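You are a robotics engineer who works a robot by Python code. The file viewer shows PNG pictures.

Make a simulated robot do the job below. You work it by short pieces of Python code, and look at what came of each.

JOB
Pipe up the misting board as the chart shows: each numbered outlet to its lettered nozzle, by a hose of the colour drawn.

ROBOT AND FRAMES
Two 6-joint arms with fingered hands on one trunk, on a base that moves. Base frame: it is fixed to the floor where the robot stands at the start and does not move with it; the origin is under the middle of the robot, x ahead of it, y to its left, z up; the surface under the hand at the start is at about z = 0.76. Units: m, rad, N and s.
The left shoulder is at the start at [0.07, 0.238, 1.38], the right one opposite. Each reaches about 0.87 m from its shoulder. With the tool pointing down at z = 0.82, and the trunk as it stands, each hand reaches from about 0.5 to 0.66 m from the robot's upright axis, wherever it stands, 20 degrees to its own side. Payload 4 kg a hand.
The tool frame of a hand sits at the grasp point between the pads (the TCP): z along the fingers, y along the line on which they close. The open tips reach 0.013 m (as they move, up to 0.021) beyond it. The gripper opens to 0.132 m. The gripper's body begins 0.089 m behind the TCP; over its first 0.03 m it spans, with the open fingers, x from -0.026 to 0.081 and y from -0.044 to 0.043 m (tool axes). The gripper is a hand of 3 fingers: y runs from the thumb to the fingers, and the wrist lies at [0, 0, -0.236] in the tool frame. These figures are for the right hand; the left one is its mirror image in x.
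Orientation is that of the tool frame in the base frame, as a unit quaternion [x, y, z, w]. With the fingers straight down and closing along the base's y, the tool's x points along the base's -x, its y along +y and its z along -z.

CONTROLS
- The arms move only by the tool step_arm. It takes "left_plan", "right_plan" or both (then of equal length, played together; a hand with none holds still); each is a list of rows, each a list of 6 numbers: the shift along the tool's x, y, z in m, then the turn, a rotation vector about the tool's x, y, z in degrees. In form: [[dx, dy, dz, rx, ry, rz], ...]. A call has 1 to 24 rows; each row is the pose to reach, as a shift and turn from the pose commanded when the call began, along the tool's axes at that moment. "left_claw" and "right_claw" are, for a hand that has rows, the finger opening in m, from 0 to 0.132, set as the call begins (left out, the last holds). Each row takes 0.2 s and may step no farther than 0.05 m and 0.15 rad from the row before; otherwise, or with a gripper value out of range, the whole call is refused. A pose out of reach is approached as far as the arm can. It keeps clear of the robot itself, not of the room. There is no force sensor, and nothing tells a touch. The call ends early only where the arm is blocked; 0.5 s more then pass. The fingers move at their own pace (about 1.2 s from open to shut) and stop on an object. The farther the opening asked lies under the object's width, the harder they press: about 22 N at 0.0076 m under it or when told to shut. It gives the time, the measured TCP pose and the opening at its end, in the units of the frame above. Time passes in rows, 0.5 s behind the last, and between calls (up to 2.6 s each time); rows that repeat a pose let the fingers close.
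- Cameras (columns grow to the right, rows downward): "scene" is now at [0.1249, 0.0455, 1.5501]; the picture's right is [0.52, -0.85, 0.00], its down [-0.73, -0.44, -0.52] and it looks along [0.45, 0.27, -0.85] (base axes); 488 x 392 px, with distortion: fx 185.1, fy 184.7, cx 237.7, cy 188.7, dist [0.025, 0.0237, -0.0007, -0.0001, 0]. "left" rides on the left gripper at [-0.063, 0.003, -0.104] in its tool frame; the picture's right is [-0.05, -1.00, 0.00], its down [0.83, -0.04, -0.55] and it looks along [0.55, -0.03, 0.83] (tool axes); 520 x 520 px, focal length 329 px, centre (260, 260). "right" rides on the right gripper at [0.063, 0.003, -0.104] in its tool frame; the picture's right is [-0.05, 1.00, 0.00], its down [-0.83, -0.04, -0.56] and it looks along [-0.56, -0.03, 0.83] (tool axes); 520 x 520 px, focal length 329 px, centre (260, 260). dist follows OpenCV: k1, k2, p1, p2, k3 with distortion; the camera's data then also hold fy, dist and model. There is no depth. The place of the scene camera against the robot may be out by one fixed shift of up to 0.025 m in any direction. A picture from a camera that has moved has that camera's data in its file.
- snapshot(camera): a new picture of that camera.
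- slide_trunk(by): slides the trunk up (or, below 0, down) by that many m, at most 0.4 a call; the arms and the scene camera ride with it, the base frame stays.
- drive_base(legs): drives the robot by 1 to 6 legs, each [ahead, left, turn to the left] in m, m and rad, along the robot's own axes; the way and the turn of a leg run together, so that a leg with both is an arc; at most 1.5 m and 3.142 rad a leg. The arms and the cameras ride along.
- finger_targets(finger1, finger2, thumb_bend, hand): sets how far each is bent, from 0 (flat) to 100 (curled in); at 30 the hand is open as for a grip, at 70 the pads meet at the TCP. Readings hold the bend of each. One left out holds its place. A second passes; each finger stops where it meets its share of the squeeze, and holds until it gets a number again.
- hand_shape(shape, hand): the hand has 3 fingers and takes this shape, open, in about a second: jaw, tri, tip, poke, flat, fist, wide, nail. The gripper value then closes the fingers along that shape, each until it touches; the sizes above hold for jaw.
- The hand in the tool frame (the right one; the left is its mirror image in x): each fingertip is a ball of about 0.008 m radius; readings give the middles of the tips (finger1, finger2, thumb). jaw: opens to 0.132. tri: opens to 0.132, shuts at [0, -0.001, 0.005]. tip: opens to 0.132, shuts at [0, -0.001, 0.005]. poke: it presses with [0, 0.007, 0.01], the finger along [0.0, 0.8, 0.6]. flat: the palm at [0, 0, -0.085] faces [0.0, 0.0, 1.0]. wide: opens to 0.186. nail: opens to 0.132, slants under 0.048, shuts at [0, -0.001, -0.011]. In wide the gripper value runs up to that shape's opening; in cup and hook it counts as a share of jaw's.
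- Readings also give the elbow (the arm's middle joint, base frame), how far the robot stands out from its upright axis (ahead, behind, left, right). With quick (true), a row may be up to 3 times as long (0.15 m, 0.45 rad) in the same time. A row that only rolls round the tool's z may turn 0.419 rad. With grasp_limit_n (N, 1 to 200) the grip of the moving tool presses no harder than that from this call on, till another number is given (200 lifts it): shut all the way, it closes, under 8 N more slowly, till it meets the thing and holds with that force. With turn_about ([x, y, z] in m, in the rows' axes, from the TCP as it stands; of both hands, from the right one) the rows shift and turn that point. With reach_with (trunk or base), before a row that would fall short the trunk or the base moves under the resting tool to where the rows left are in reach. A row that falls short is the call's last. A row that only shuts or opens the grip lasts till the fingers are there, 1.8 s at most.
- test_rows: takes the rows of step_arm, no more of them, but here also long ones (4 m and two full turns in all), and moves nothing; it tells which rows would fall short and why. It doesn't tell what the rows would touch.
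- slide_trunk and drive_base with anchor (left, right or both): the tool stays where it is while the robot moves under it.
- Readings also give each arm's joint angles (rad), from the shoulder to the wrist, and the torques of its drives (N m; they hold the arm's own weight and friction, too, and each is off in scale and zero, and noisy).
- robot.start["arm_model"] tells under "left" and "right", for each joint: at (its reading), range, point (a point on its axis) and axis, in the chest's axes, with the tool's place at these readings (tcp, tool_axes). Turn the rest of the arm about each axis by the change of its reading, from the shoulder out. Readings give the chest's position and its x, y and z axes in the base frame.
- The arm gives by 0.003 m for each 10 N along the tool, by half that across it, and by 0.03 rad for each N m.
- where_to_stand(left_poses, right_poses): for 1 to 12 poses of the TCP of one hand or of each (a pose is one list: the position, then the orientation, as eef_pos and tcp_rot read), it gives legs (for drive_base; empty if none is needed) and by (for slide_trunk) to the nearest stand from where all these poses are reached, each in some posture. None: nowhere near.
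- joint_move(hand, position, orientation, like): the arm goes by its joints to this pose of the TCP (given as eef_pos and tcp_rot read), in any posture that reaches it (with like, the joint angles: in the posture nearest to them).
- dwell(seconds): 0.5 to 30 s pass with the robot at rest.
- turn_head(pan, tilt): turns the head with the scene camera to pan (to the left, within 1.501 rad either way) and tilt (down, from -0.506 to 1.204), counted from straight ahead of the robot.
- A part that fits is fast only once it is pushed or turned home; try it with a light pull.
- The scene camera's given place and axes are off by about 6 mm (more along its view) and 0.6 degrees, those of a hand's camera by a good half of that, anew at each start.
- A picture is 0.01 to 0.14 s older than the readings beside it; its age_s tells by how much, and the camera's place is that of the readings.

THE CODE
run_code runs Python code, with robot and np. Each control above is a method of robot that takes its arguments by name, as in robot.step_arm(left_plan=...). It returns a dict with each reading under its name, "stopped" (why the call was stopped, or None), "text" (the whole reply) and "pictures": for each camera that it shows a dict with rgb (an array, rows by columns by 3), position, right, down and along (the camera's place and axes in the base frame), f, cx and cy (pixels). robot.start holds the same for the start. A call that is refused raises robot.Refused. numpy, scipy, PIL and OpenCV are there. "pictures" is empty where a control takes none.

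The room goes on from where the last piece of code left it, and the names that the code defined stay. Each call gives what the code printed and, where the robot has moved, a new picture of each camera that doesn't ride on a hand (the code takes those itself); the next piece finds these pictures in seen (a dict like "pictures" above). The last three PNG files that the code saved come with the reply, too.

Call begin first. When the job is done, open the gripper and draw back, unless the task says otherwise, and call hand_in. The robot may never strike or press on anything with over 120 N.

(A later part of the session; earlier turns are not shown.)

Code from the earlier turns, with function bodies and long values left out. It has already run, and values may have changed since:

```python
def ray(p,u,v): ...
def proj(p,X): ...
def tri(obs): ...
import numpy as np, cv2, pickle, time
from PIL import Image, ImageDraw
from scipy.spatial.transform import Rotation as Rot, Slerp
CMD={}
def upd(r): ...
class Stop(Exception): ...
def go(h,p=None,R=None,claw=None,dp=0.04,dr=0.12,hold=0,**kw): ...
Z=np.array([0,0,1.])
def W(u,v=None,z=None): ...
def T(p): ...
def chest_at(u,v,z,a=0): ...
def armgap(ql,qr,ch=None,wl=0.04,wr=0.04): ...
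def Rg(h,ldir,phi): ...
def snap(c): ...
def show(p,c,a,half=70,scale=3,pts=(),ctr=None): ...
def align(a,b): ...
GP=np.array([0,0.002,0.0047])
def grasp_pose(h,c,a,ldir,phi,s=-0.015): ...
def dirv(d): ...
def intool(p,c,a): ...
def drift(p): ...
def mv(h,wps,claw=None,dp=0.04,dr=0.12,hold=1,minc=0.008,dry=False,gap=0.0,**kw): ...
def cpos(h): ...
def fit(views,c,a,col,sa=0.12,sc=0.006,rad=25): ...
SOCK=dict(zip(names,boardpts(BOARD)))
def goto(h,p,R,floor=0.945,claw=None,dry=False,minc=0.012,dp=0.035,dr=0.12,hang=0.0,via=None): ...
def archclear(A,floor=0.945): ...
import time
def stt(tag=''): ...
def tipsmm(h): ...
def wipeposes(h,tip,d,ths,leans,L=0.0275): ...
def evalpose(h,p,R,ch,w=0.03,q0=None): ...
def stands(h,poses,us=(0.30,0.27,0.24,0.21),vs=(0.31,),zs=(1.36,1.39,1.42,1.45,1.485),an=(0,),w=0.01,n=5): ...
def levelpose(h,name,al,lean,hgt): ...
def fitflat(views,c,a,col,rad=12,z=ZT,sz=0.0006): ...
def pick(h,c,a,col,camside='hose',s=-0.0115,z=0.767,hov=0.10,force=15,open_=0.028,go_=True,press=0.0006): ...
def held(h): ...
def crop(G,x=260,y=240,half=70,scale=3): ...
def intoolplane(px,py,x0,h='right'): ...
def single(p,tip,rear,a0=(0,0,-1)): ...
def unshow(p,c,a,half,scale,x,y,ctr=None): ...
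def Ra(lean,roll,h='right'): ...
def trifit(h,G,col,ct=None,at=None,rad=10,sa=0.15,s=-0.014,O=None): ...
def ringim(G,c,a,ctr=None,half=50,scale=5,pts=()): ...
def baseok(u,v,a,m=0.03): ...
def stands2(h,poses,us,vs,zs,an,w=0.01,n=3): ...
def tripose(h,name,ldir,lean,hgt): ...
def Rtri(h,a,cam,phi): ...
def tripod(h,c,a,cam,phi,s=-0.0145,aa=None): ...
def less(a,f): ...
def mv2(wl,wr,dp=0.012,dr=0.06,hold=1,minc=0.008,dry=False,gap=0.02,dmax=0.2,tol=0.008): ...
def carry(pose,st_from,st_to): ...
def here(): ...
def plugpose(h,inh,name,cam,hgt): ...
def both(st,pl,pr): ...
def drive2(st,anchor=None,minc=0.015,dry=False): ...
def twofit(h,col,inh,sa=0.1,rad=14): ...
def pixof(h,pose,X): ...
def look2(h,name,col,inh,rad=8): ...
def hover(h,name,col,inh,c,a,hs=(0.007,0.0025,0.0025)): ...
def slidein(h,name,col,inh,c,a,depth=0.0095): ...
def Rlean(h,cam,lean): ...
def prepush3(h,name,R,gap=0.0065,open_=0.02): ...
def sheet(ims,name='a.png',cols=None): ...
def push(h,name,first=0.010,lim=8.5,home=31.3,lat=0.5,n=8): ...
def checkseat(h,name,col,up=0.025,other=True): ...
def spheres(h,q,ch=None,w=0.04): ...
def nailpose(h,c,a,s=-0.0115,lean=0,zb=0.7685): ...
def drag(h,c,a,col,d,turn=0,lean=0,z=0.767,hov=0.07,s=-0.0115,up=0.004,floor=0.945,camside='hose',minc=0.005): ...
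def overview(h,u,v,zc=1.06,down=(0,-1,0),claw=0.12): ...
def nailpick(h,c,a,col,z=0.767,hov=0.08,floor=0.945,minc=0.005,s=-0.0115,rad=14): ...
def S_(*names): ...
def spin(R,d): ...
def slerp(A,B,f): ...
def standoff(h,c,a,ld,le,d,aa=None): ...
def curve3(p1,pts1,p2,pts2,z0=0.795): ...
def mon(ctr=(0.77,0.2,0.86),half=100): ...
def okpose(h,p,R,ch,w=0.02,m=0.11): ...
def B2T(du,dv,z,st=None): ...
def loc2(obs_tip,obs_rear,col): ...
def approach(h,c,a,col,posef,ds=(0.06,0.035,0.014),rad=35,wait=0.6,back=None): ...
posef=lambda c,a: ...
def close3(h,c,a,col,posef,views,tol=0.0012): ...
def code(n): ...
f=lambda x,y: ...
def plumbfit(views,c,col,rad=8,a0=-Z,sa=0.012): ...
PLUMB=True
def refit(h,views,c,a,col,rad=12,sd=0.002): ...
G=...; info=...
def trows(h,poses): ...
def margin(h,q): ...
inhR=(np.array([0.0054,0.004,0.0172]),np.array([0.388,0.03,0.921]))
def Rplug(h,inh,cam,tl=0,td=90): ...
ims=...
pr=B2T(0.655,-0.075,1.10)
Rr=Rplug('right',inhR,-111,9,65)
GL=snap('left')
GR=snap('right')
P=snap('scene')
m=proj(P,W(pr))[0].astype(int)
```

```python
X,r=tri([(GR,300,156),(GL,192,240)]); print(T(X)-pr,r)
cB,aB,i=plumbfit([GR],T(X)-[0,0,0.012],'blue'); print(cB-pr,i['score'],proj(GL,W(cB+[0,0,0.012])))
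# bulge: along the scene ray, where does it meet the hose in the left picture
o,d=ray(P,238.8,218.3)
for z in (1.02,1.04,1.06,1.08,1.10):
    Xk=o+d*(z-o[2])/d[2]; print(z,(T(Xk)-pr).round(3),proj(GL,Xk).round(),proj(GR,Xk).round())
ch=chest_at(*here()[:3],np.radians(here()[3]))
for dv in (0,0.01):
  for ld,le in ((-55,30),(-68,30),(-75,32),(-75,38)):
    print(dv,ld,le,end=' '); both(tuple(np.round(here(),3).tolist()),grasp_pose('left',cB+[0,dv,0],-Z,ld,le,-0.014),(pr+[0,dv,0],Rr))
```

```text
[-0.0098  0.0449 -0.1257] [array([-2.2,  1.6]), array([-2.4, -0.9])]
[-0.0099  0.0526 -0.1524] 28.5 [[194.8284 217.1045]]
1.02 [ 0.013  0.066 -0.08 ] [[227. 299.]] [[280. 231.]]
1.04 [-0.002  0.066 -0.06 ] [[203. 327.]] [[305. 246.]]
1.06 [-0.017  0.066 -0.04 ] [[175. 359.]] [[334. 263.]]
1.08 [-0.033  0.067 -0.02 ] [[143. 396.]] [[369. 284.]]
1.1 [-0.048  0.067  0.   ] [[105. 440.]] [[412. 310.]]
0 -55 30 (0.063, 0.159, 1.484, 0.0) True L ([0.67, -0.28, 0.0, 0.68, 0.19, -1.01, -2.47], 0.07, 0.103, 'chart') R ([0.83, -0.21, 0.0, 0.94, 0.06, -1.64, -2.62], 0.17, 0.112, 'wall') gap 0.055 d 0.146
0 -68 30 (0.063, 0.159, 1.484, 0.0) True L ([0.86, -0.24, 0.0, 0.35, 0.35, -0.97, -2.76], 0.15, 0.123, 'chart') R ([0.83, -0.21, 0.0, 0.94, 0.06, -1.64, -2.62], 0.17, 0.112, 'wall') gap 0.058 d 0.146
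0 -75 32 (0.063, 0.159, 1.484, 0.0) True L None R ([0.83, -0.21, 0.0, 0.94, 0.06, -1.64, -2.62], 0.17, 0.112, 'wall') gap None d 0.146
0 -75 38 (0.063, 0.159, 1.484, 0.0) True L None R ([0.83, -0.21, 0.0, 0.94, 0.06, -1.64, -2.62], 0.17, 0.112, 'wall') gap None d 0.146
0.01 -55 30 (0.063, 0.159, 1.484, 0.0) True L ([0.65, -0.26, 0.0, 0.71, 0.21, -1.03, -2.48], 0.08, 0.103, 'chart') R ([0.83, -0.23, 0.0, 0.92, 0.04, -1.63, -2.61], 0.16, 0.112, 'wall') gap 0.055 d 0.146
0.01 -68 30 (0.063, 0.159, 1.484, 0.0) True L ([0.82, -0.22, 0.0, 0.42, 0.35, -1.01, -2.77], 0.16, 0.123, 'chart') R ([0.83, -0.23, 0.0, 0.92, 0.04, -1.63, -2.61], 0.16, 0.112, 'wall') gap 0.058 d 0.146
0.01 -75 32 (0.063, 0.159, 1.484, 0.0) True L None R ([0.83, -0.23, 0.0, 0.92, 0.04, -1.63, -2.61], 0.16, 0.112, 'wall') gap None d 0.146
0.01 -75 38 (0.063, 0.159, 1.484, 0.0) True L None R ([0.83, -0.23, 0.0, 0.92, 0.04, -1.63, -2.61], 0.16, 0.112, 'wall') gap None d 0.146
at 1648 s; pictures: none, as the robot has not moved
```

```python
d=np.array([0.0,0.008,0.025]); LD,LE=-67,33; posef=lambda c,a:grasp_pose('left',c,-Z,LD,LE,-0.014); back=-dirv(LD)+[0,0,0.15]
both(tuple(np.round(here(),3).tolist()),posef(cB+d,-Z),(pr+d,Rr))
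mv('right',[(pr+d,Rr)],dp=0.008,hold=0); pr=pr+d
def approach(h,c,a,col,posef,ds=(0.06,0.035,0.014),rad=35,wait=0.6,back=None):
    """posef(c,a)->(p,R); back: vector from the grasp toward the stand-off"""
    views=[]; ims=[]
    for i,d in enumerate(ds):
        g,R=posef(c,a); e=drift(views[-1]) if views else 0
        mv(h,[(g+d*back-e,R)],dp=0.015 if i==0 else 0.008,dr=0.06,hold=2); upd(robot.dwell(seconds=max(0.5,wait))); O=snap(h); views.append(O)
        if i==0: c,a,info=plumbfit([O],c,col,rad) if PLUMB else fit([O],c,a,col,rad=rad)
        else: c,a,info=refit(h,views,c,a,col,rad=20 if i==1 else 12)
        ct,at=intool(O,c-0.014*a,a); print('d',d,c.round(4),a.round(2),info['score'],'in tool',((ct-GP)*1000).round(1),at.round(2)); ims.append(show(O,c,a,65,3))
        if info['score']<25: sheet(ims+[Image.fromarray(O['rgb'])]); raise Stop('bad fit')
    return c,a,views,ims
c,a,views,ims=approach('left',cB+d,-Z,'blue',posef,back=back,ds=(0.05,0.03,0.014),rad=30)
sheet(ims+[Image.fromarray(views[-1]['rgb']).resize((390,390))])
```

```text
(0.063, 0.159, 1.484, 0.0) True L ([0.71, -0.22, 0.0, 0.69, 0.36, -1.13, -2.73], 0.13, 0.12, 'chart') R ([0.85, -0.23, 0.0, 0.98, 0.04, -1.7, -2.6], 0.16, 0.112, 'wall') gap 0.064 d 0.146
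d 0.05 [0.7039 0.1422 0.9826] [ 0.  0. -1.] 66.0 in tool [45.  1. 27.] [-0.55 -0.    0.84]
d 0.03 [0.7039 0.144  0.9847] [-0.  0. -1.] 70.2 in tool [20.7  0.4 18.2] [-0.55 -0.    0.84]
d 0.014 [0.7026 0.1421 0.9839] [-0.  0. -1.] 72.0 in tool [11.6 -0.3 10.1] [-0.55  0.    0.83]
at 1655 s; pictures: scene, a.png
```

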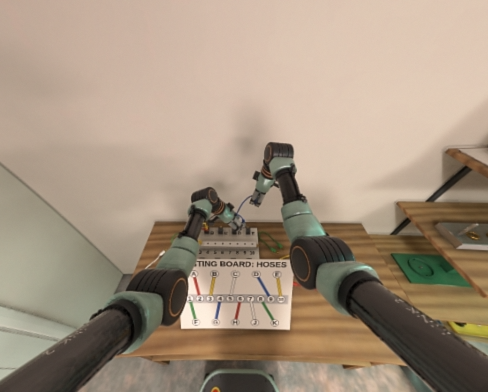

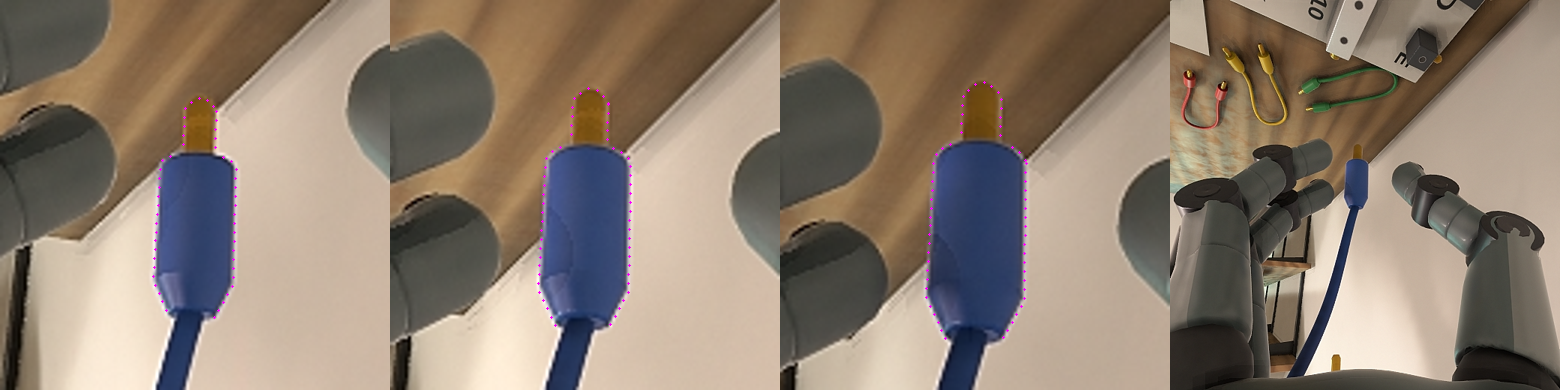

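```python
ims=close3('left',c,a,'blue',posef,views)
G=snap('left'); cL,aL,info=trifit('left',G,'blue',at=[-0.25,-0.05,1]); print(info); inhL=intool(G,cL,aL)
GR=snap('right'); print(trifit('right',GR,'blue',*inhR)[2])
sheet(ims+[show(G,cL,aL,65,3),Image.fromarray(GR['rgb']).resize((390,390))],cols=3)
```

```text
at [10.5 -3.4  2. ] [-0.55 -0.    0.84] 60.8
at [19.9 -5.4  3.9] [-0.55 -0.    0.83] 80.0
Traceback (most recent call last):
  File "code333", line 1, in <module>
    ims=close3('left',c,a,'blue',posef,views)
  File "code304", line 8, in close3
    if info['score']<25 or np.linalg.norm(ct-GP)>0.003: sheet(ims); raise Stop('off')
                                                                    ^^^^^^^^^^^^^^^^^
Stop: off
at 1659 s; pictures: scene, a.png
```

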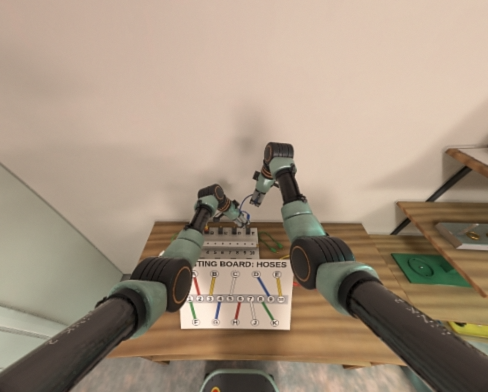

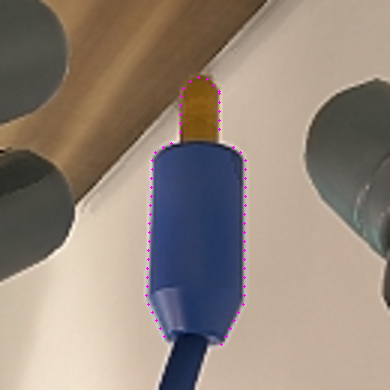

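```python
GL=snap('left'); GR=snap('right'); P=snap('scene'); m=proj(P,W(pr))[0].astype(int); ims=[Image.fromarray(GL['rgb']),Image.fromarray(GR['rgb']),crop(P,m[0]-5,m[1]+5,35,7.4)]
mv('left',[(cpos('left')+back*0.045,None)],dp=0.008,hold=3); upd(robot.dwell(seconds=0.8))
GL=snap('left'); GR=snap('right'); P=snap('scene'); ims+=[Image.fromarray(GL['rgb']),Image.fromarray(GR['rgb']),crop(P,m[0]-5,m[1]+5,35,7.4)]
sheet(ims,cols=3); print(m)
```

```text
[253 204]
at 1662 s; pictures: scene, a.png
```

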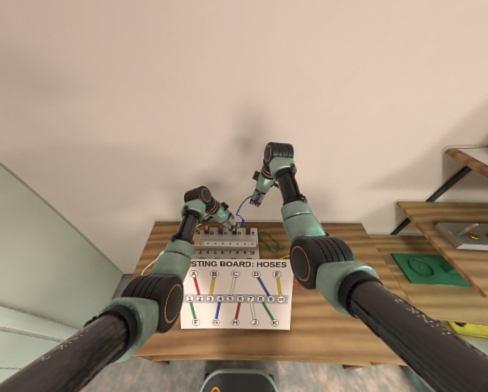

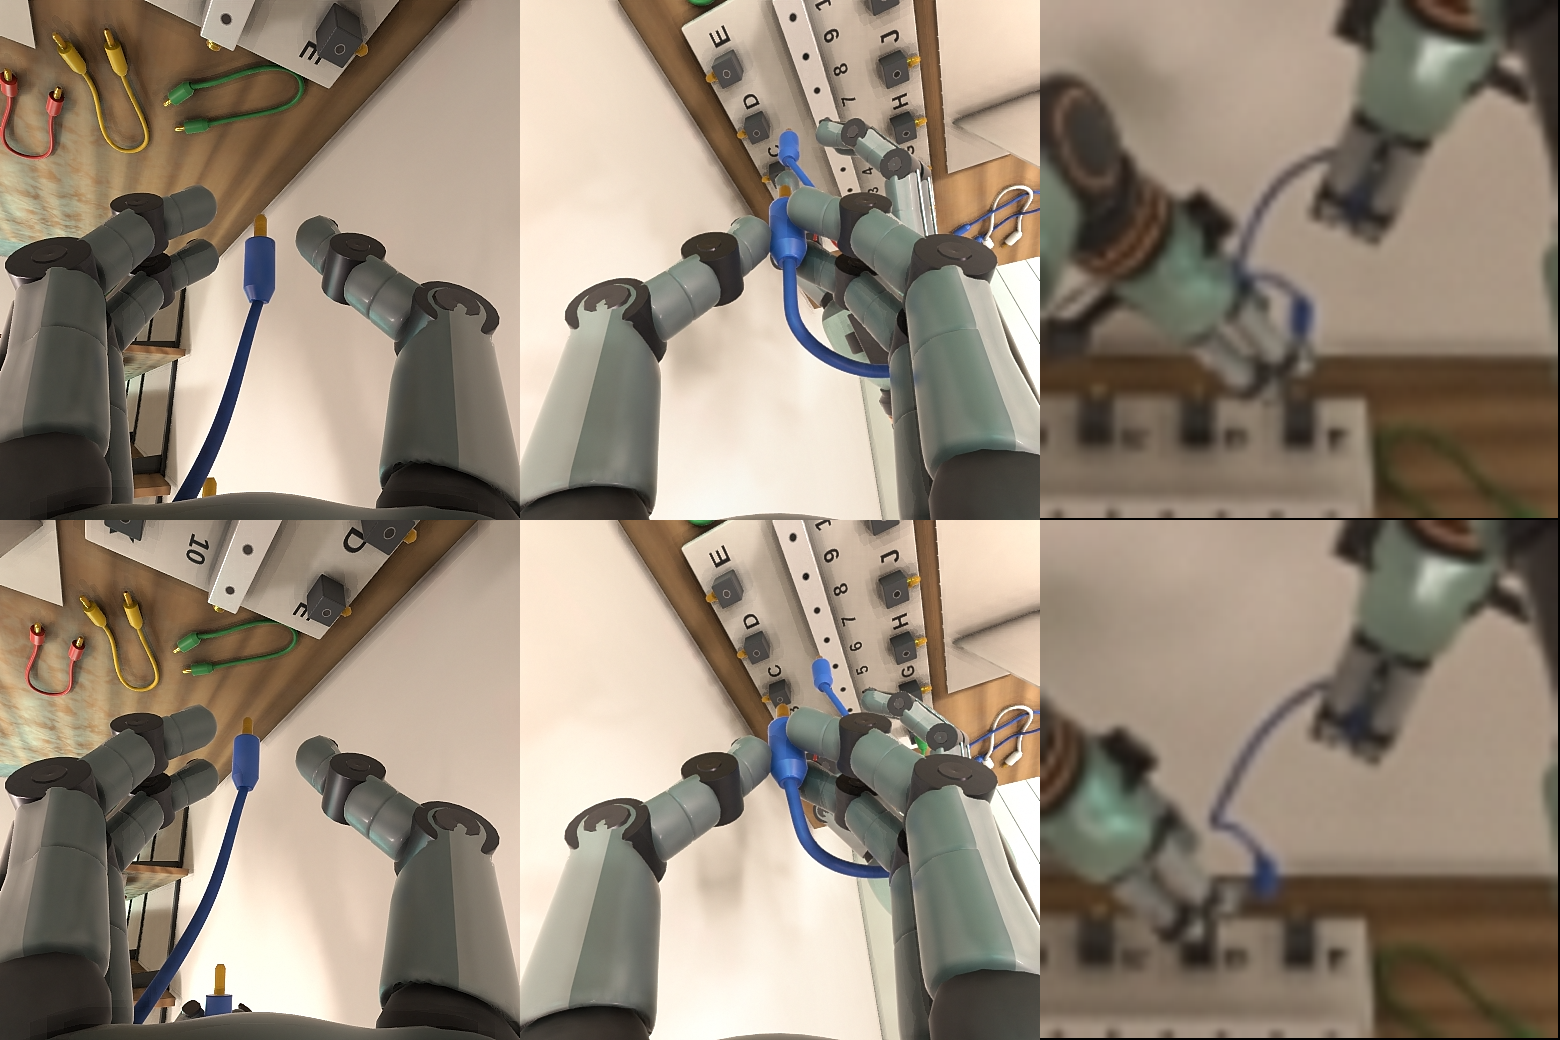

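```python
inhR=(np.array([0.005,0.0038,0.018]),np.array([0.35,0.02,0.937]))
mv('left',[(cpos('left')+back*0.03,None)],dp=0.015,hold=0)
for du,dv in ((0.705,-0.065),(0.70,-0.075),(0.69,-0.085)):
    pr=B2T(du,dv,1.135); Rr=Rplug('right',inhR,-103,20,140)
    if mv('right',[(pr,Rr)],dry=True): break
mv('right',[(pr,Rr)],dp=0.008,dr=0.04,hold=2); upd(robot.dwell(seconds=1.0))
GL=snap('left'); GR=snap('right'); P=snap('scene'); m=proj(P,W(pr))[0].astype(int); print(pr,m)
sheet([Image.fromarray(GL['rgb']),Image.fromarray(GR['rgb']),crop(P,m[0]-5,m[1]+5,35,7.4)])
```

```text
right err 0.0000 margin 0.09 clear 0.074 wall armgap 0.121 q [ 0.83 -0.29  0.    1.   -0.14 -1.47 -2.81]
right err 0.0000 margin 0.10 clear 0.079 wall armgap 0.123 q [ 0.8  -0.28  0.    1.06 -0.13 -1.5  -2.82]
right err 0.0000 margin 0.10 clear 0.089 wall armgap 0.125 q [ 0.75 -0.27  0.    1.14 -0.13 -1.53 -2.84]
right err 0.0000 margin 0.10 clear 0.089 wall armgap 0.119 q [ 0.75 -0.27  0.    1.14 -0.13 -1.53 -2.84]
Traceback (most recent call last):
  File "code335", line 6, in <module>
    mv('right',[(pr,Rr)],dp=0.008,dr=0.04,hold=2); upd(robot.dwell(seconds=1.0))
    ~~^^^^^^^^^^^^^^^^^^^^^^^^^^^^^^^^^^^^^^^^^^^
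Stop: plan refused
at 1663 s; pictures: scene
```

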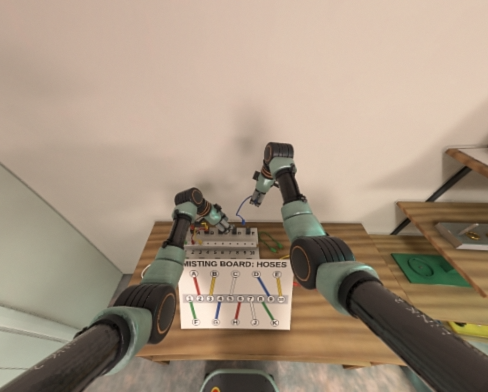

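```python
pr=B2T(0.71,-0.072,1.135); mv('right',[(pr,Rr)],dp=0.008,dr=0.04,hold=2); upd(robot.dwell(seconds=1.0))
GL=snap('left'); GR=snap('right'); P=snap('scene'); m=proj(P,W(pr))[0].astype(int); print(pr,m)
sheet([Image.fromarray(GL['rgb']),Image.fromarray(GR['rgb']),crop(P,m[0]-5,m[1]+5,35,7.4)])
```

```text
[0.7728 0.0866 1.135 ] [253 193]
at 1667 s; pictures: scene, a.png
```

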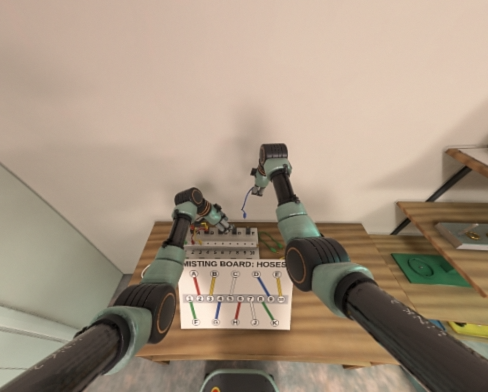

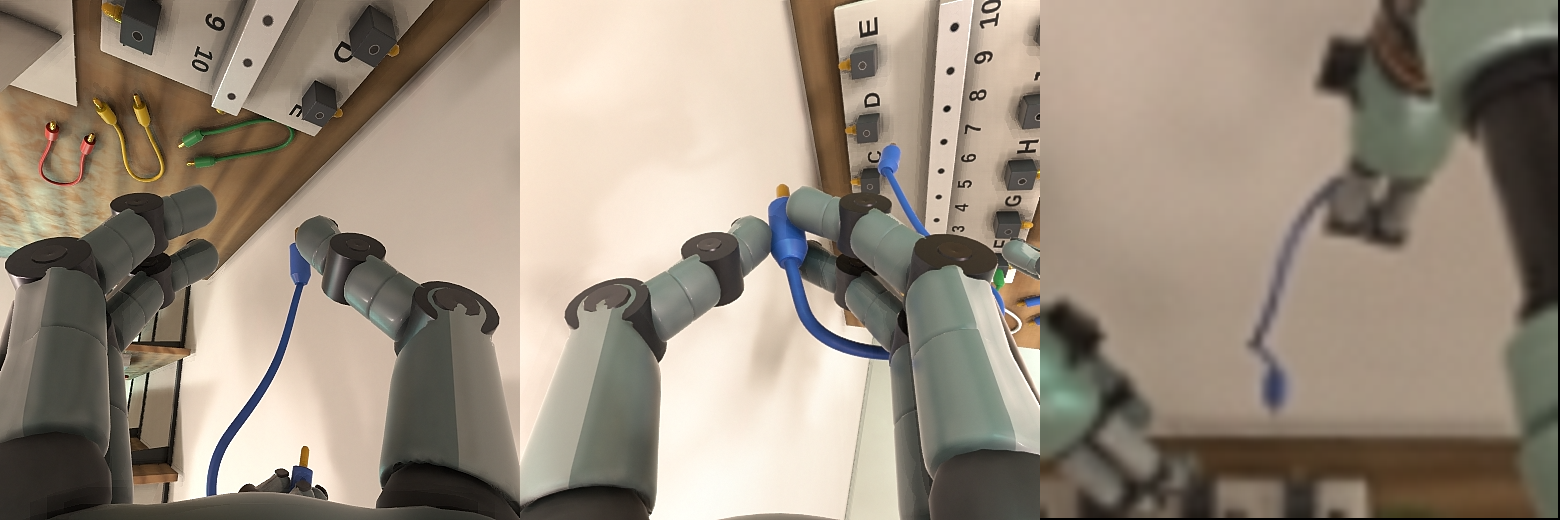

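```python
X,r=tri([(GR,366,172),(GL,301,285)]); print('rear',T(X)-pr,r); cB=T(X)-[0,0,0.028]
o,d=ray(P,m[0]-40+(1255-1040)/7.4,m[1]-30+345/7.4)
for z in (1.04,1.06,1.08,1.10):
    Xk=o+d*(z-o[2])/d[2]; print(z,(T(Xk)-cB).round(3),proj(GL,Xk).round())
for dd in ([0,0,0],[-0.01,-0.003,0],[-0.02,-0.008,0],[-0.01,-0.003,0.02]):
  for ld,le in ((-66,34),(-71,34)):
    print(dd,ld,le,end=' '); both(tuple(np.round(here(),3).tolist()),grasp_pose('left',cB+dd,-Z,ld,le,-0.014),(pr+dd,Rr))
```

```text
rear [-0.024   0.0467 -0.1352] [array([-2.6,  1.6]), array([-2.9, -1. ])]
1.04 [0.016 0.001 0.068] [[322. 347.]]
1.06 [-0.001  0.002  0.088] [[301. 379.]]
1.08 [-0.018  0.003  0.108] [[276. 417.]]
1.1 [-0.035  0.003  0.128] [[247. 461.]]
[0, 0, 0] -66 34 (0.063, 0.159, 1.484, 0.0) True L None R ([0.84, -0.26, 0.0, 0.97, -0.11, -1.46, -2.81], 0.12, 0.069, 'wall') gap None d 0.155
[0, 0, 0] -71 34 (0.063, 0.159, 1.484, 0.0) True L None R ([0.84, -0.26, 0.0, 0.97, -0.11, -1.46, -2.81], 0.12, 0.069, 'wall') gap None d 0.155
[-0.01, -0.003, 0] -66 34 (0.063, 0.159, 1.484, 0.0) True L None R ([0.8, -0.27, 0.0, 1.05, -0.12, -1.49, -2.83], 0.11, 0.079, 'wall') gap None d 0.155
[-0.01, -0.003, 0] -71 34 (0.063, 0.159, 1.484, 0.0) True L None R ([0.8, -0.27, 0.0, 1.05, -0.12, -1.49, -2.83], 0.11, 0.079, 'wall') gap None d 0.155
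[-0.02, -0.008, 0] -66 34 (0.063, 0.159, 1.484, 0.0) True L ([0.95, -0.23, 0.0, 0.22, 0.46, -0.9, -2.79], 0.07, 0.107, 'wall') R ([0.76, -0.27, 0.0, 1.13, -0.12, -1.53, -2.84], 0.1, 0.089, 'wall') gap 0.07 d 0.155
[-0.02, -0.008, 0] -71 34 (0.063, 0.159, 1.484, 0.0) True L None R ([0.76, -0.27, 0.0, 1.13, -0.12, -1.53, -2.84], 0.1, 0.089, 'wall') gap None d 0.155
[-0.01, -0.003, 0.02] -66 34 (0.063, 0.159, 1.484, 0.0) True L ([0.94, -0.23, 0.0, 0.33, 0.43, -0.98, -2.75], 0.17, 0.097, 'wall') R ([0.82, -0.27, 0.0, 1.08, -0.12, -1.54, -2.83], 0.11, 0.079, 'wall') gap 0.07 d 0.155
[-0.01, -0.003, 0.02] -71 34 (0.063, 0.159, 1.484, 0.0) True L None R ([0.82, -0.27, 0.0, 1.08, -0.12, -1.54, -2.83], 0.11, 0.079, 'wall') gap None d 0.155
at 1667 s; pictures: none, as the robot has not moved
```

```python
dd=np.array([-0.01,-0.004,0.045]); LD,LE=-66,34; back=-dirv(LD)+[0,0,0.1]
both(tuple(np.round(here(),3).tolist()),posef(cB+dd,-Z),(pr+dd,Rr))
mv('right',[(pr+dd,Rr)],dp=0.008,hold=0); pr=pr+dd
c,a,views,ims=approach('left',cB+dd,-Z,'blue',posef,back=back,ds=(0.045,0.026,0.012),rad=30)
sheet(ims+[Image.fromarray(views[-1]['rgb']).resize((390,390))])
ims=close3('left',c,a,'blue',posef,views)
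G=snap('left'); cL,aL,info=trifit('left',G,'blue',at=[-0.25,-0.05,1]); print(info); inhL=intool(G,cL,aL)
GR=snap('right'); print(trifit('right',GR,'blue',*inhR)[2])
sheet(ims+[show(G,cL,aL,65,3),Image.fromarray(GR['rgb']).resize((390,390))],'b.png',cols=3)
```

```text
(0.063, 0.159, 1.484, 0.0) True L ([0.85, -0.24, 0.0, 0.58, 0.37, -1.13, -2.68], 0.15, 0.097, 'wall') R ([0.85, -0.28, 0.0, 1.11, -0.12, -1.6, -2.82], 0.11, 0.079, 'wall') gap 0.07 d 0.155
d 0.045 [0.7412 0.1309 1.0183] [-0.  0. -1.] 62.6 in tool [36.3 -5.9 30. ] [-0.56 -0.    0.83]
d 0.026 [0.739  0.1344 1.0188] [-0.    0.01 -1.  ] 78.7 in tool [18.  -0.1 12.4] [-0.56  0.    0.83]
d 0.012 [0.7396 0.1336 1.0186] [-0.01  0.01 -1.  ] 84.3 in tool [9.7 0.3 8.8] [-0.56 -0.    0.83]
at [ 0.6 -0.7  0. ] [-0.56 -0.    0.83] 86.8
0.02 [[-12.0, 17.2, 4.5], [11.4, 17.0, 4.9], [0.1, -17.8, 4.2]]
0.011 [[-11.8, 7.5, 2.9], [11.4, 13.0, 3.3], [0.0, -12.1, 2.6]]
0.0055 [[-11.2, 4.2, 1.6], [12.3, 12.8, 4.8], [0.3, -10.5, 3.4]]
{'n': [10], 'med': 0.61, 'score': 5.6, 's': -0.0109, 'ct': array([-2.9, -0.2, 15. ]), 'at': array([-0.266, -0.12 ,  0.957])}
{'n': [48], 'med': 0.27, 'score': 39.9, 's': -0.0148, 'ct': array([ 4.6,  2.2, 18.6]), 'at': array([ 0.313, -0.112,  0.943])}
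at 1682 s; pictures: scene, a.png, b.png
```

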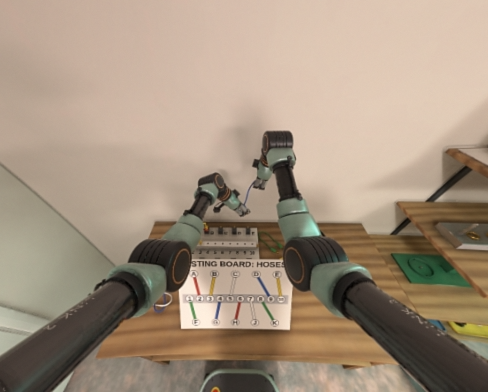

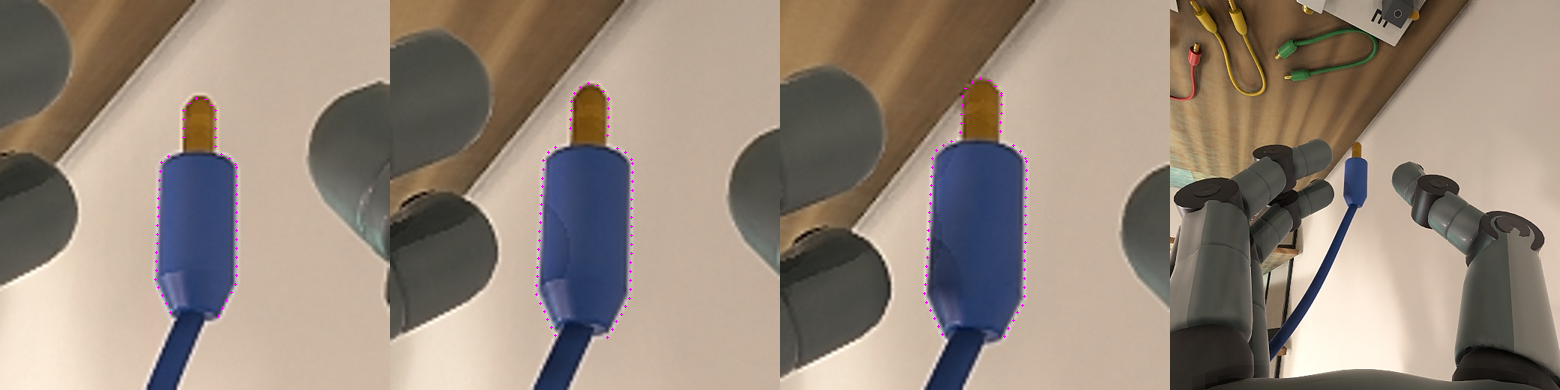

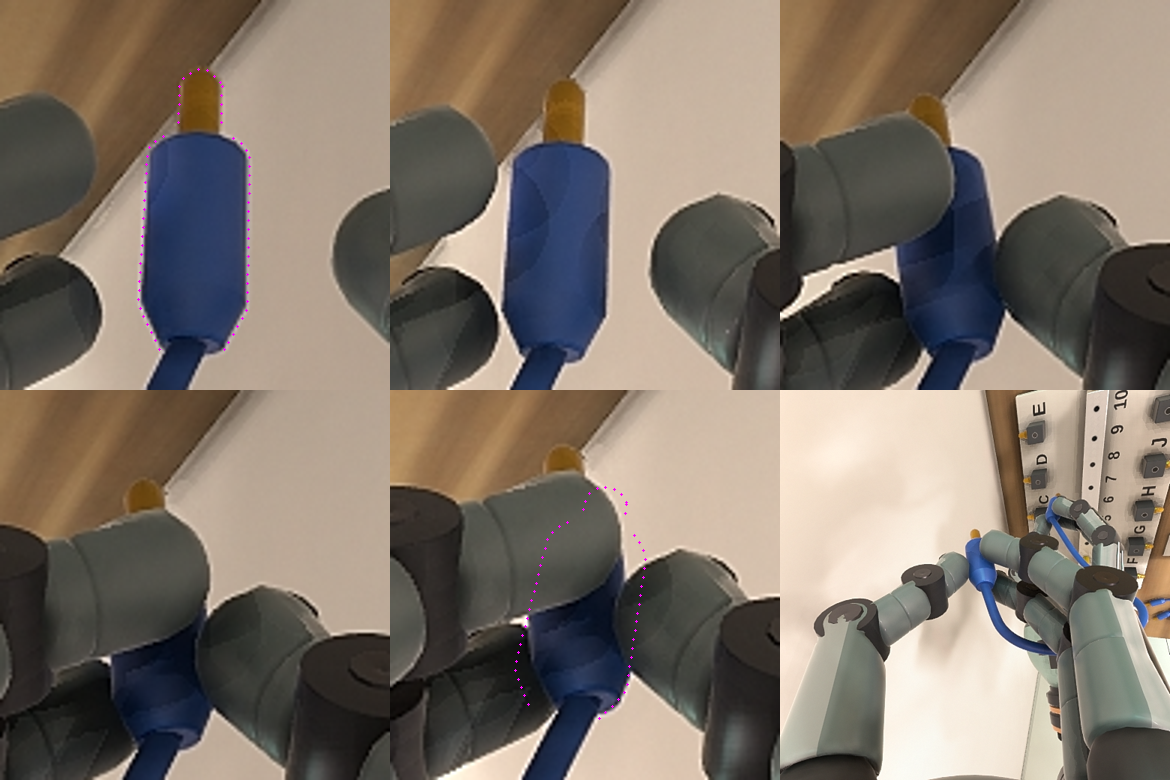

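```python
go('left',claw=0.03,hold=2,grasp_limit_n=20); upd(robot.dwell(seconds=1.5)); ims=[]
O=snap('left'); c,a,info=plumbfit([O],c,'blue',rad=15); ct,at=intool(O,c-0.014*a,a); print(((ct-GP)*1000).round(1),info['score']); ims.append(show(O,c,a,65,3))
upd(robot.finger_targets(finger1=66,finger2=66,hand='left')); print(tipsmm('left')); O=snap('left'); ims.append(show(O,c,a,65,3))
upd(robot.finger_targets(finger1=69,finger2=69,hand='left')); print(tipsmm('left')); O=snap('left'); ims.append(show(O,c,a,65,3))
upd(robot.dwell(seconds=1.0)); O=snap('left'); c2,a2,info=fit([O],c,a,'blue',rad=10); ct,at=intool(O,c2-0.014*a2,a2); print(((ct-GP)*1000).round(1),at,info['score']); ims.append(show(O,c2,a2,65,3))
sheet(ims)
```

```text
[1.2 1.7 5.6] 79.1
[[-12.2, 14.9, 4.8], [11.9, 15.1, 4.9], [0.4, -23.8, 3.8]]
[[-12.1, 9.7, 4.8], [13.1, 10.3, 4.9], [0.4, -23.8, 3.8]]
[ 0.4 -6.4  4.8] [-0.6148 -0.0405  0.7877] 81.4
at 1692 s; pictures: scene, a.png
```

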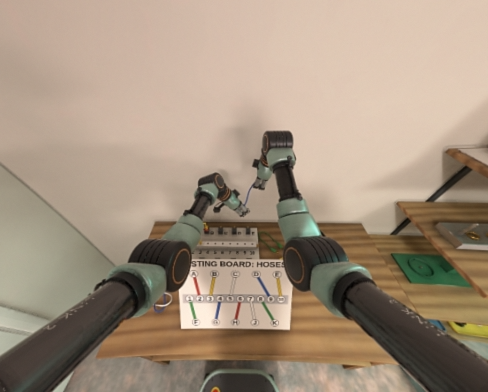

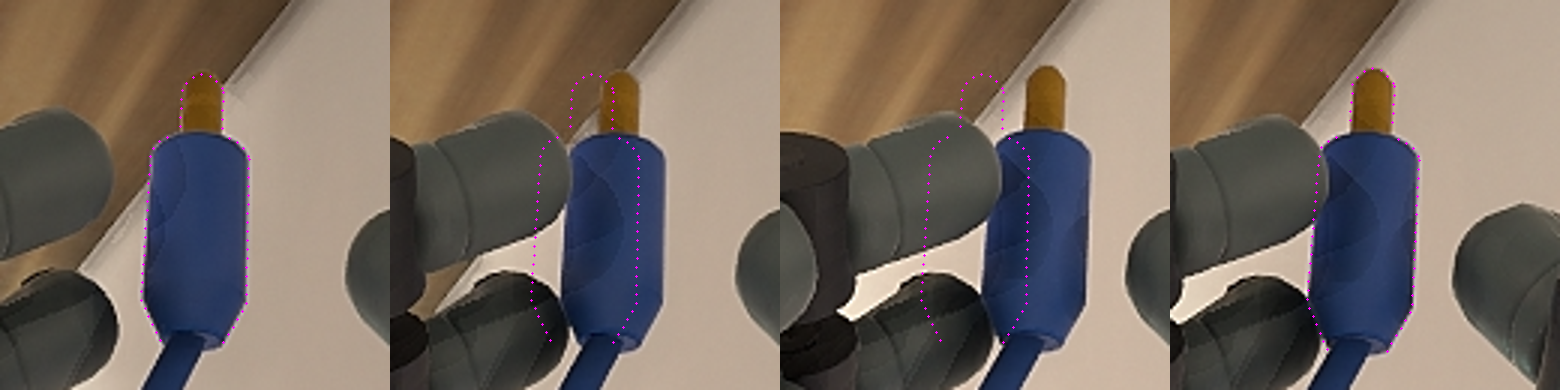

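```python
ims=[]
def tmove(h,d,**kw): return mv(h,[(cpos(h)+T(CMD[h][1]@np.array(d,float)),None)],dp=0.003,hold=2,**kw)
c,a=c2,a2
for d in ([0.0015,0,0.003],[0.001,0,0.001]):
    tmove('left',d); upd(robot.dwell(seconds=0.8)); O=snap('left'); c,a,info=fit([O],c,a,'blue',rad=10,sa=0.04); ct,at=intool(O,c-0.014*a,a); print(((ct-GP)*1000).round(1),at,info['score']); ims.append(show(O,c,a,65,3))
sheet(ims)
```

```text
[ 0.5 -6.7  4.3] [-0.6284 -0.0634  0.7753] 83.9
[ 1.9 -7.4  4.8] [-0.6253 -0.0571  0.7783] 86.4
at 1701 s; pictures: scene, a.png
```

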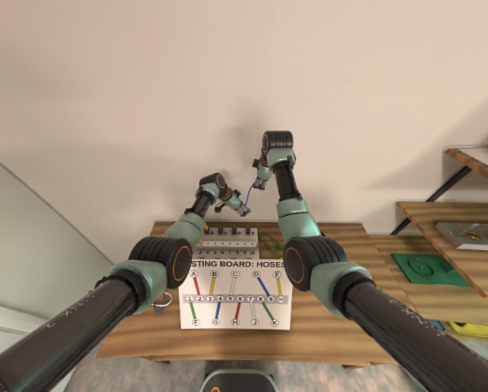

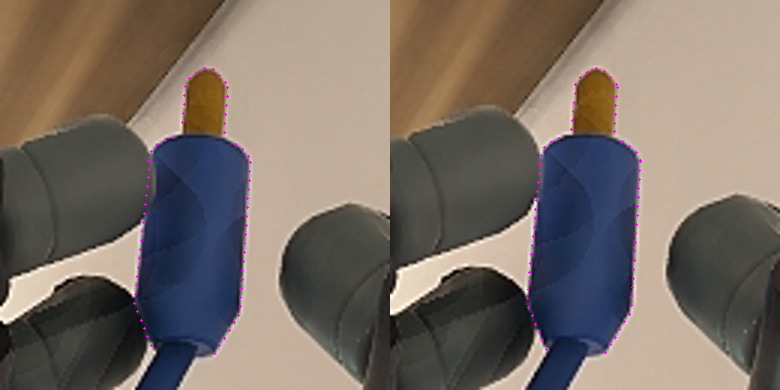

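```python
go('left',claw=0.036,hold=2,grasp_limit_n=20); upd(robot.dwell(seconds=2.0)); ims=[]
for k in range(3):
    O=snap('left'); GR=snap('right'); c1,a1,info=plumbfit([O],c,'blue',rad=15); ct,at=intool(O,c1-0.014*a1,a1); print(c1.round(4),((ct-GP)*1000).round(1),info['score']); upd(robot.dwell(seconds=0.5))
c=c1; ims=[Image.fromarray(O['rgb']),show(GR,c1,a1,65,4),show(O,c1,a1,65,4)]; sheet(ims)
```

```text
[0.7413 0.1228 1.0154] [3.  2.4 4.8] 82.0
[0.7417 0.1218 1.0149] [3.6 2.4 5.7] 81.8
[0.7414 0.1225 1.0153] [3.3 2.4 5. ] 82.7
at 1712 s; pictures: scene, a.png
```

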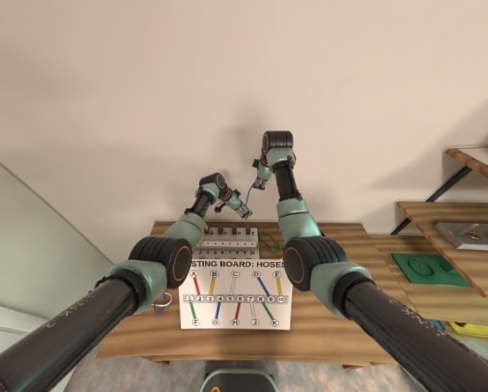

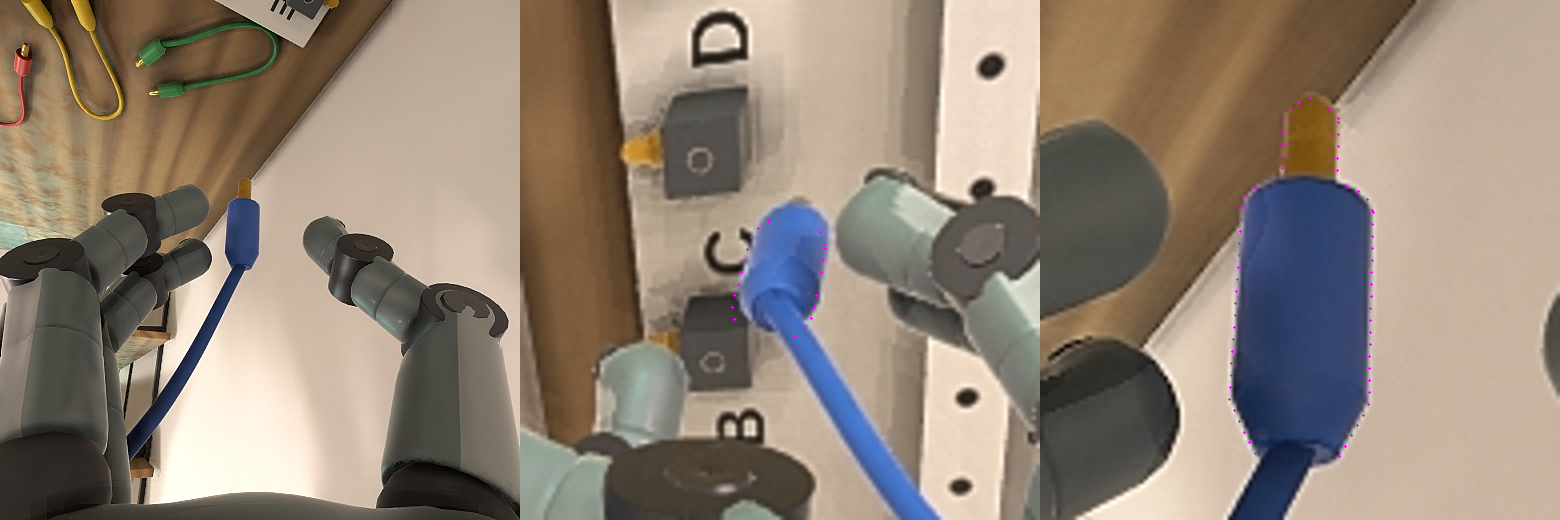

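```python
def tswing(h,pt,rv,d=(0,0,0),**kw):
    p,R=CMD[h]; Q=Rot.from_rotvec(np.radians(rv)).as_matrix(); P=p+R@np.array(pt); R2=R@Q
    return mv(h,[(T(P-R2@np.array(pt)+R@np.array(d,float)),R2)],dp=0.004,dr=0.03,hold=2,**kw)
def peek(h,c,col,wait=1.2,rad=15):
    upd(robot.dwell(seconds=wait)); O=snap(h); c,a,info=plumbfit([O],c,col,rad=rad); ct,at=intool(O,c-0.014*a,a); e=ct-GP; n=np.array([at[2],0,-at[0]])
    print(c.round(4),'off',(e*1000).round(1),'across %.1f along %.1f'%(e@n*1000,e@at*1000),at.round(2),info['score']); return c,a,O,e
tswing('left',[0.025,0.04,-0.075],[0,4.5,0],[-0.002,0.001,0.001]); c,a,O,e=peek('left',c,'blue'); sheet([Image.fromarray(O['rgb']),show(O,c,a,65,4)])
```

```text
[0.7404 0.1279 1.016 ] off [-4.3  0.7 -0.9] across -3.9 along 1.9 [-0.62  0.    0.78] 90.2
at 1718 s; pictures: scene, a.png
```

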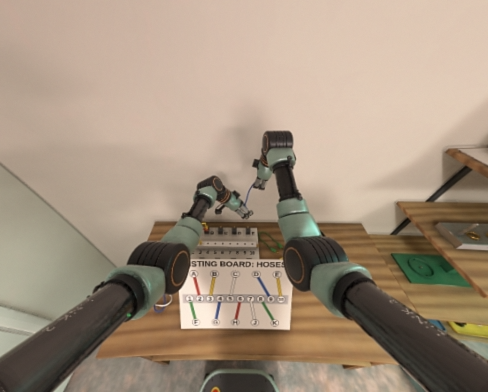

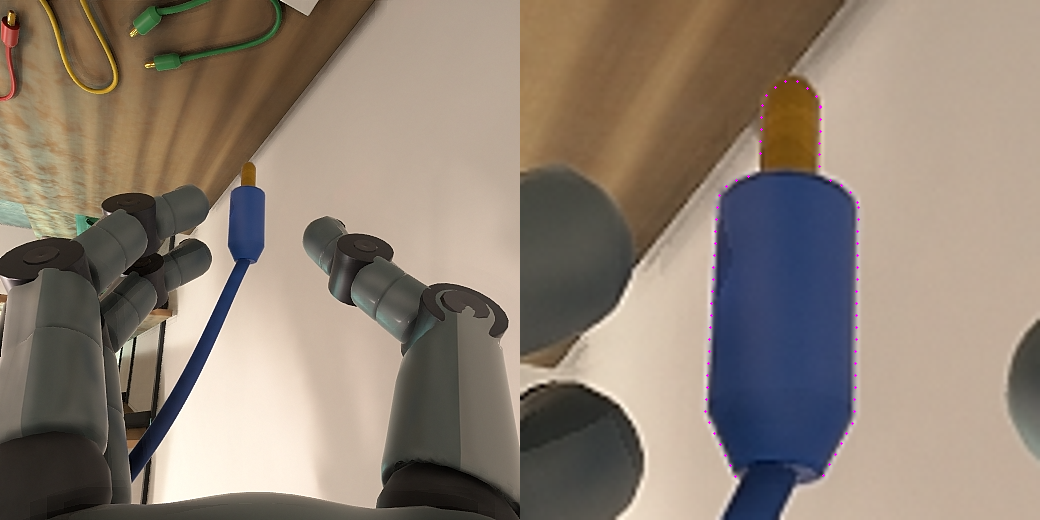

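```python
tswing('left',[0.025,0.04,-0.075],[0,-2.0,0],[0,0,0.0]); c,a,O,e=peek('left',c,'blue'); ims=[show(O,c,a,65,3)]
at=intool(O,c,a)[1]; acr=e@np.array([at[2],0,-at[0]])
if -0.0022<acr<0.0006:
    for w in (0.02,0.011,0.0055):
        go('left',claw=w,hold=2,grasp_limit_n=20); print(w,tipsmm('left')); ims.append(crop(snap('left'),255,225,65,3))
    G=snap('left'); cL,aL,info=trifit('left',G,'blue',at=[-0.3,-0.05,1]); print(info); inhL=intool(G,cL,aL); ims.append(show(G,cL,aL,65,3))
sheet(ims,cols=3)
```

```text
[0.7401 0.1293 1.0158] off [-2.1  0.6  0. ] across -1.7 along 1.3 [-0.6 -0.   0.8] 89.0
0.02 [[-12.3, 17.9, 4.9], [12.3, 17.0, 5.3], [0.0, -19.8, 4.4]]
0.011 [[-12.2, 8.9, 3.8], [11.1, 10.6, 5.5], [0.0, -10.1, 3.2]]
0.0055 [[-11.8, 8.5, 5.6], [13.2, 10.1, 4.3], [0.0, -9.7, 4.4]]
{'n': [36], 'med': 0.28, 'score': 29.6, 's': -0.0152, 'ct': array([-3.9, -0.8, 19. ]), 'at': array([-0.263, -0.179,  0.948])}
at 1729 s; pictures: scene, a.png
```

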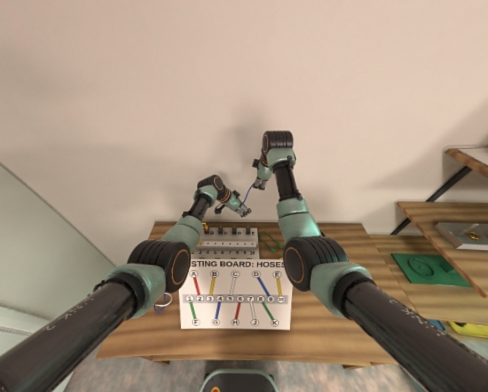

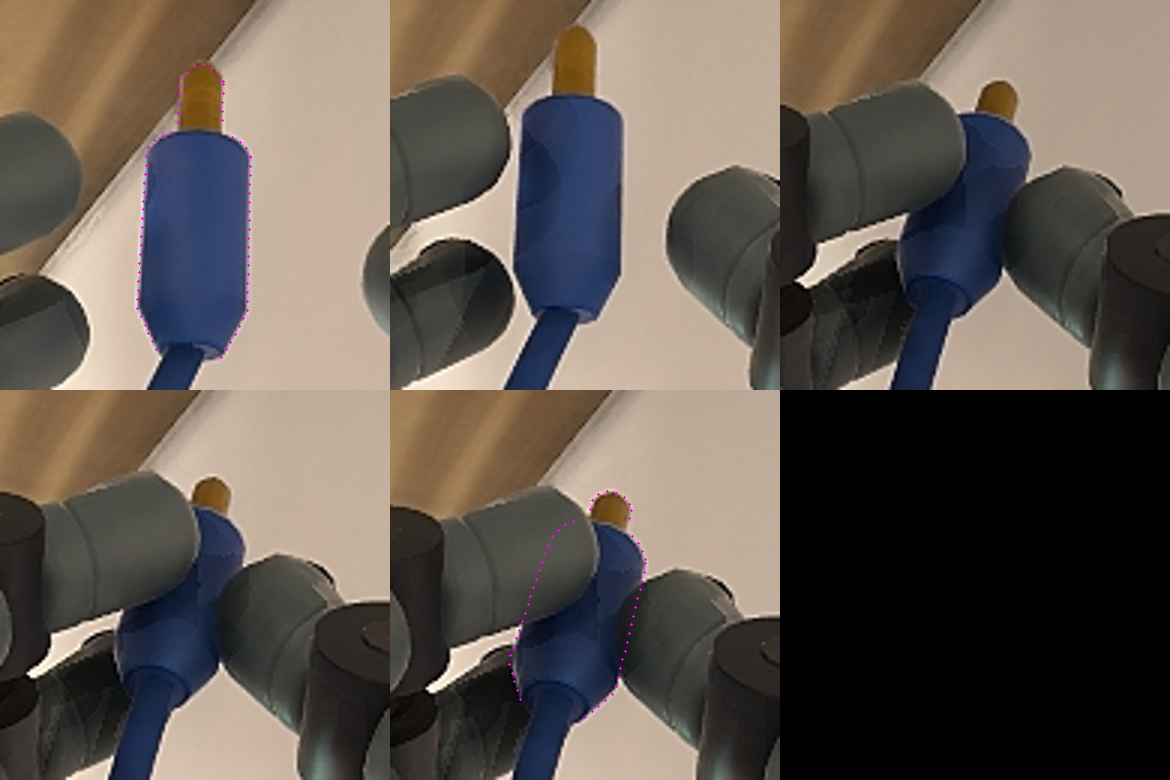

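```python
GR=snap('right'); c_,a_,info=trifit('right',GR,'blue',*inhR); print(info); inhR=intool(GR,c_,a_)
def sph_arch(h,q,ch,w=0.01): return archclear(spheres(h,q,ch,w),0.94)
def single_stands(h,inh,name,cams,us,vs,an,zs=(1.485,),n=6):
    out=[]
    for cam in cams:
        P0=plugpose(h,inh,name,cam,-0.02); P1=plugpose(h,inh,name,cam,0.06)
        for a in an:
          for u in us:
            for v in vs:
              if not baseok(u,v,a): continue
              for z in zs:
                ch=chest_at(u,v,z,np.radians(a)); r0=evalpose(h,*P0,ch,0.02)
                if r0 is None or r0[1]<0.115 or r0[2]<0.012: continue
                r1=evalpose(h,*P1,ch,0.02,r0[0])
                if r1 is None or r1[1]<0.11 or r1[2]<0.012: continue
                out.append(((u,v,z,a),cam,round(float(min(r0[1],r1[1])),2),round(float(min(r0[2],r1[2])),3),r0[3],round(float(r0[0][3]),2),r0[0]))
    return out
t0=time.time()
SG=single_stands('left',inhL,'G',(120,135),(0.12,0.16,0.20,0.24),(0.18,0.22,0.26,0.30),(0,10)); print(len(SG))
for x in SG: print(x[:6])
S4=single_stands('right',inhR,'4',(-110,-125),(0.14,0.18,0.22),(0.24,0.27,0.30),(0,10,20,30)); print(len(S4))
for x in S4: print(x[:6])
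print(time.time()-t0)
```

```text
{'n': [43], 'med': 0.24, 'score': 35.9, 's': -0.0158, 'ct': array([ 3.5,  1.5, 19.9]), 'at': array([ 0.224, -0.172,  0.959])}
11
((0.12, 0.18, 1.485, 0), 120, 0.23, 0.029, 'chart', 0.64)
((0.12, 0.22, 1.485, 0), 120, 0.17, 0.032, 'chart', 0.62)
((0.16, 0.18, 1.485, 0), 120, 0.25, 0.023, 'chart', 0.93)
((0.16, 0.22, 1.485, 0), 120, 0.16, 0.025, 'chart', 0.92)
((0.2, 0.18, 1.485, 0), 120, 0.25, 0.019, 'chart', 1.13)
((0.2, 0.22, 1.485, 0), 120, 0.15, 0.021, 'chart', 1.12)
((0.24, 0.18, 1.485, 0), 120, 0.25, 0.017, 'chart', 1.28)
((0.24, 0.22, 1.485, 0), 120, 0.13, 0.018, 'chart', 1.28)
((0.12, 0.18, 1.485, 0), 135, 0.25, 0.016, 'chart', 0.81)
((0.12, 0.22, 1.485, 0), 135, 0.16, 0.018, 'chart', 0.79)
((0.16, 0.22, 1.485, 0), 135, 0.15, 0.014, 'chart', 1.03)
10
((0.18, 0.24, 1.485, 20), -110, 0.15, 0.08, 'chart', 0.41)
((0.14, 0.24, 1.485, 30), -110, 0.36, 0.078, 'chart', 0.51)
((0.14, 0.27, 1.485, 30), -110, 0.41, 0.068, 'chart', 0.64)
((0.14, 0.3, 1.485, 30), -110, 0.44, 0.062, 'chart', 0.73)
((0.18, 0.24, 1.485, 30), -110, 0.31, 0.055, 'chart', 0.84)
((0.18, 0.24, 1.485, 20), -125, 0.12, 0.064, 'chart', 0.65)
((0.14, 0.24, 1.485, 30), -125, 0.34, 0.06, 'chart', 0.7)
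((0.14, 0.27, 1.485, 30), -125, 0.39, 0.053, 'chart', 0.8)
((0.14, 0.3, 1.485, 30), -125, 0.43, 0.05, 'chart', 0.86)
((0.18, 0.24, 1.485, 30), -125, 0.3, 0.044, 'chart', 0.95)
1.4470765590667725
at 1729 s; pictures: none, as the robot has not moved
```

```python
def waitposes(h,st,name,pin,qin,offs,zs,oris,dmax=0.14,n=8):
    ch=chest_at(*st[:3],np.radians(st[3])); out=[]
    for o in offs:
      for z in zs:
        p=SOCK[name]+[o[0],o[1],0]; p[2]=z; d=np.linalg.norm(p-pin[0])
        if d>dmax: continue
        for key,R in oris:
            r=evalpose(h,p,R,ch,0.01)
            if r is None or r[1]<0.115 or r[2]<0.015: continue
            r2=evalpose(h,p+[0,0,0.08],R,ch,0.01,r[0])
            if r2 is None or r2[1]<0.108: continue
            g=armgap(*((qin,r[0]) if h=='right' else (r[0],qin)),ch,0.03,0.01); ar=sph_arch(h,r[0],ch); px,dist=pixof(h,(p,R),SOCK[name]+[0,0,0.012])
            if g>0.03 and ar>0.01: out.append((st,p.round(3).tolist(),key,round(float(d),3),round(float(r[1]),2),round(float(r[2]),3),round(float(g),3),round(float(ar),3),px.tolist(),dist))
    return out
res=[]
for st in ((0.10,0.22,1.485,0),(0.12,0.225,1.485,0),(0.10,0.24,1.485,0)):
    ch=chest_at(*st[:3],0); pin=plugpose('left',inhL,'G',125,-0.012); r0=evalpose('left',*pin,ch,0.02); print(st,None if r0 is None else (r0[0].round(2),r0[1:]))
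    if r0 is None: continue
    res+=waitposes('right',st,'G',pin,r0[0],[(du,dv) for du in (0.04,0.065,0.09) for dv in (-0.07,-0.09,-0.11)],(0.875,0.9),[((ld,le),Rg('right',ld,le)) for ld in (68,76) for le in (42,50,56)])
res.sort(key=lambda r:(r[2][1],r[3])); print(len(res))
for r in res[:30]: print(r)
```

```text
(0.1, 0.22, 1.485, 0) (array([ 0.52, -0.07,  0.  ,  0.56,  0.3 , -1.09, -2.64]), (np.float64(0.23948622477208625), np.float64(0.034810480525847544), 'chart'))
(0.12, 0.225, 1.485, 0) (array([ 0.41, -0.08,  0.  ,  0.75,  0.27, -1.16, -2.61]), (np.float64(0.1960581220204348), np.float64(0.030221837271639497), 'chart'))
(0.1, 0.24, 1.485, 0) (array([ 0.53, -0.1 ,  0.  ,  0.53,  0.27, -1.07, -2.61]), (np.float64(0.2104227446338516), np.float64(0.03655873714856083), 'chart'))
0
at 1729 s; pictures: none, as the robot has not moved
```

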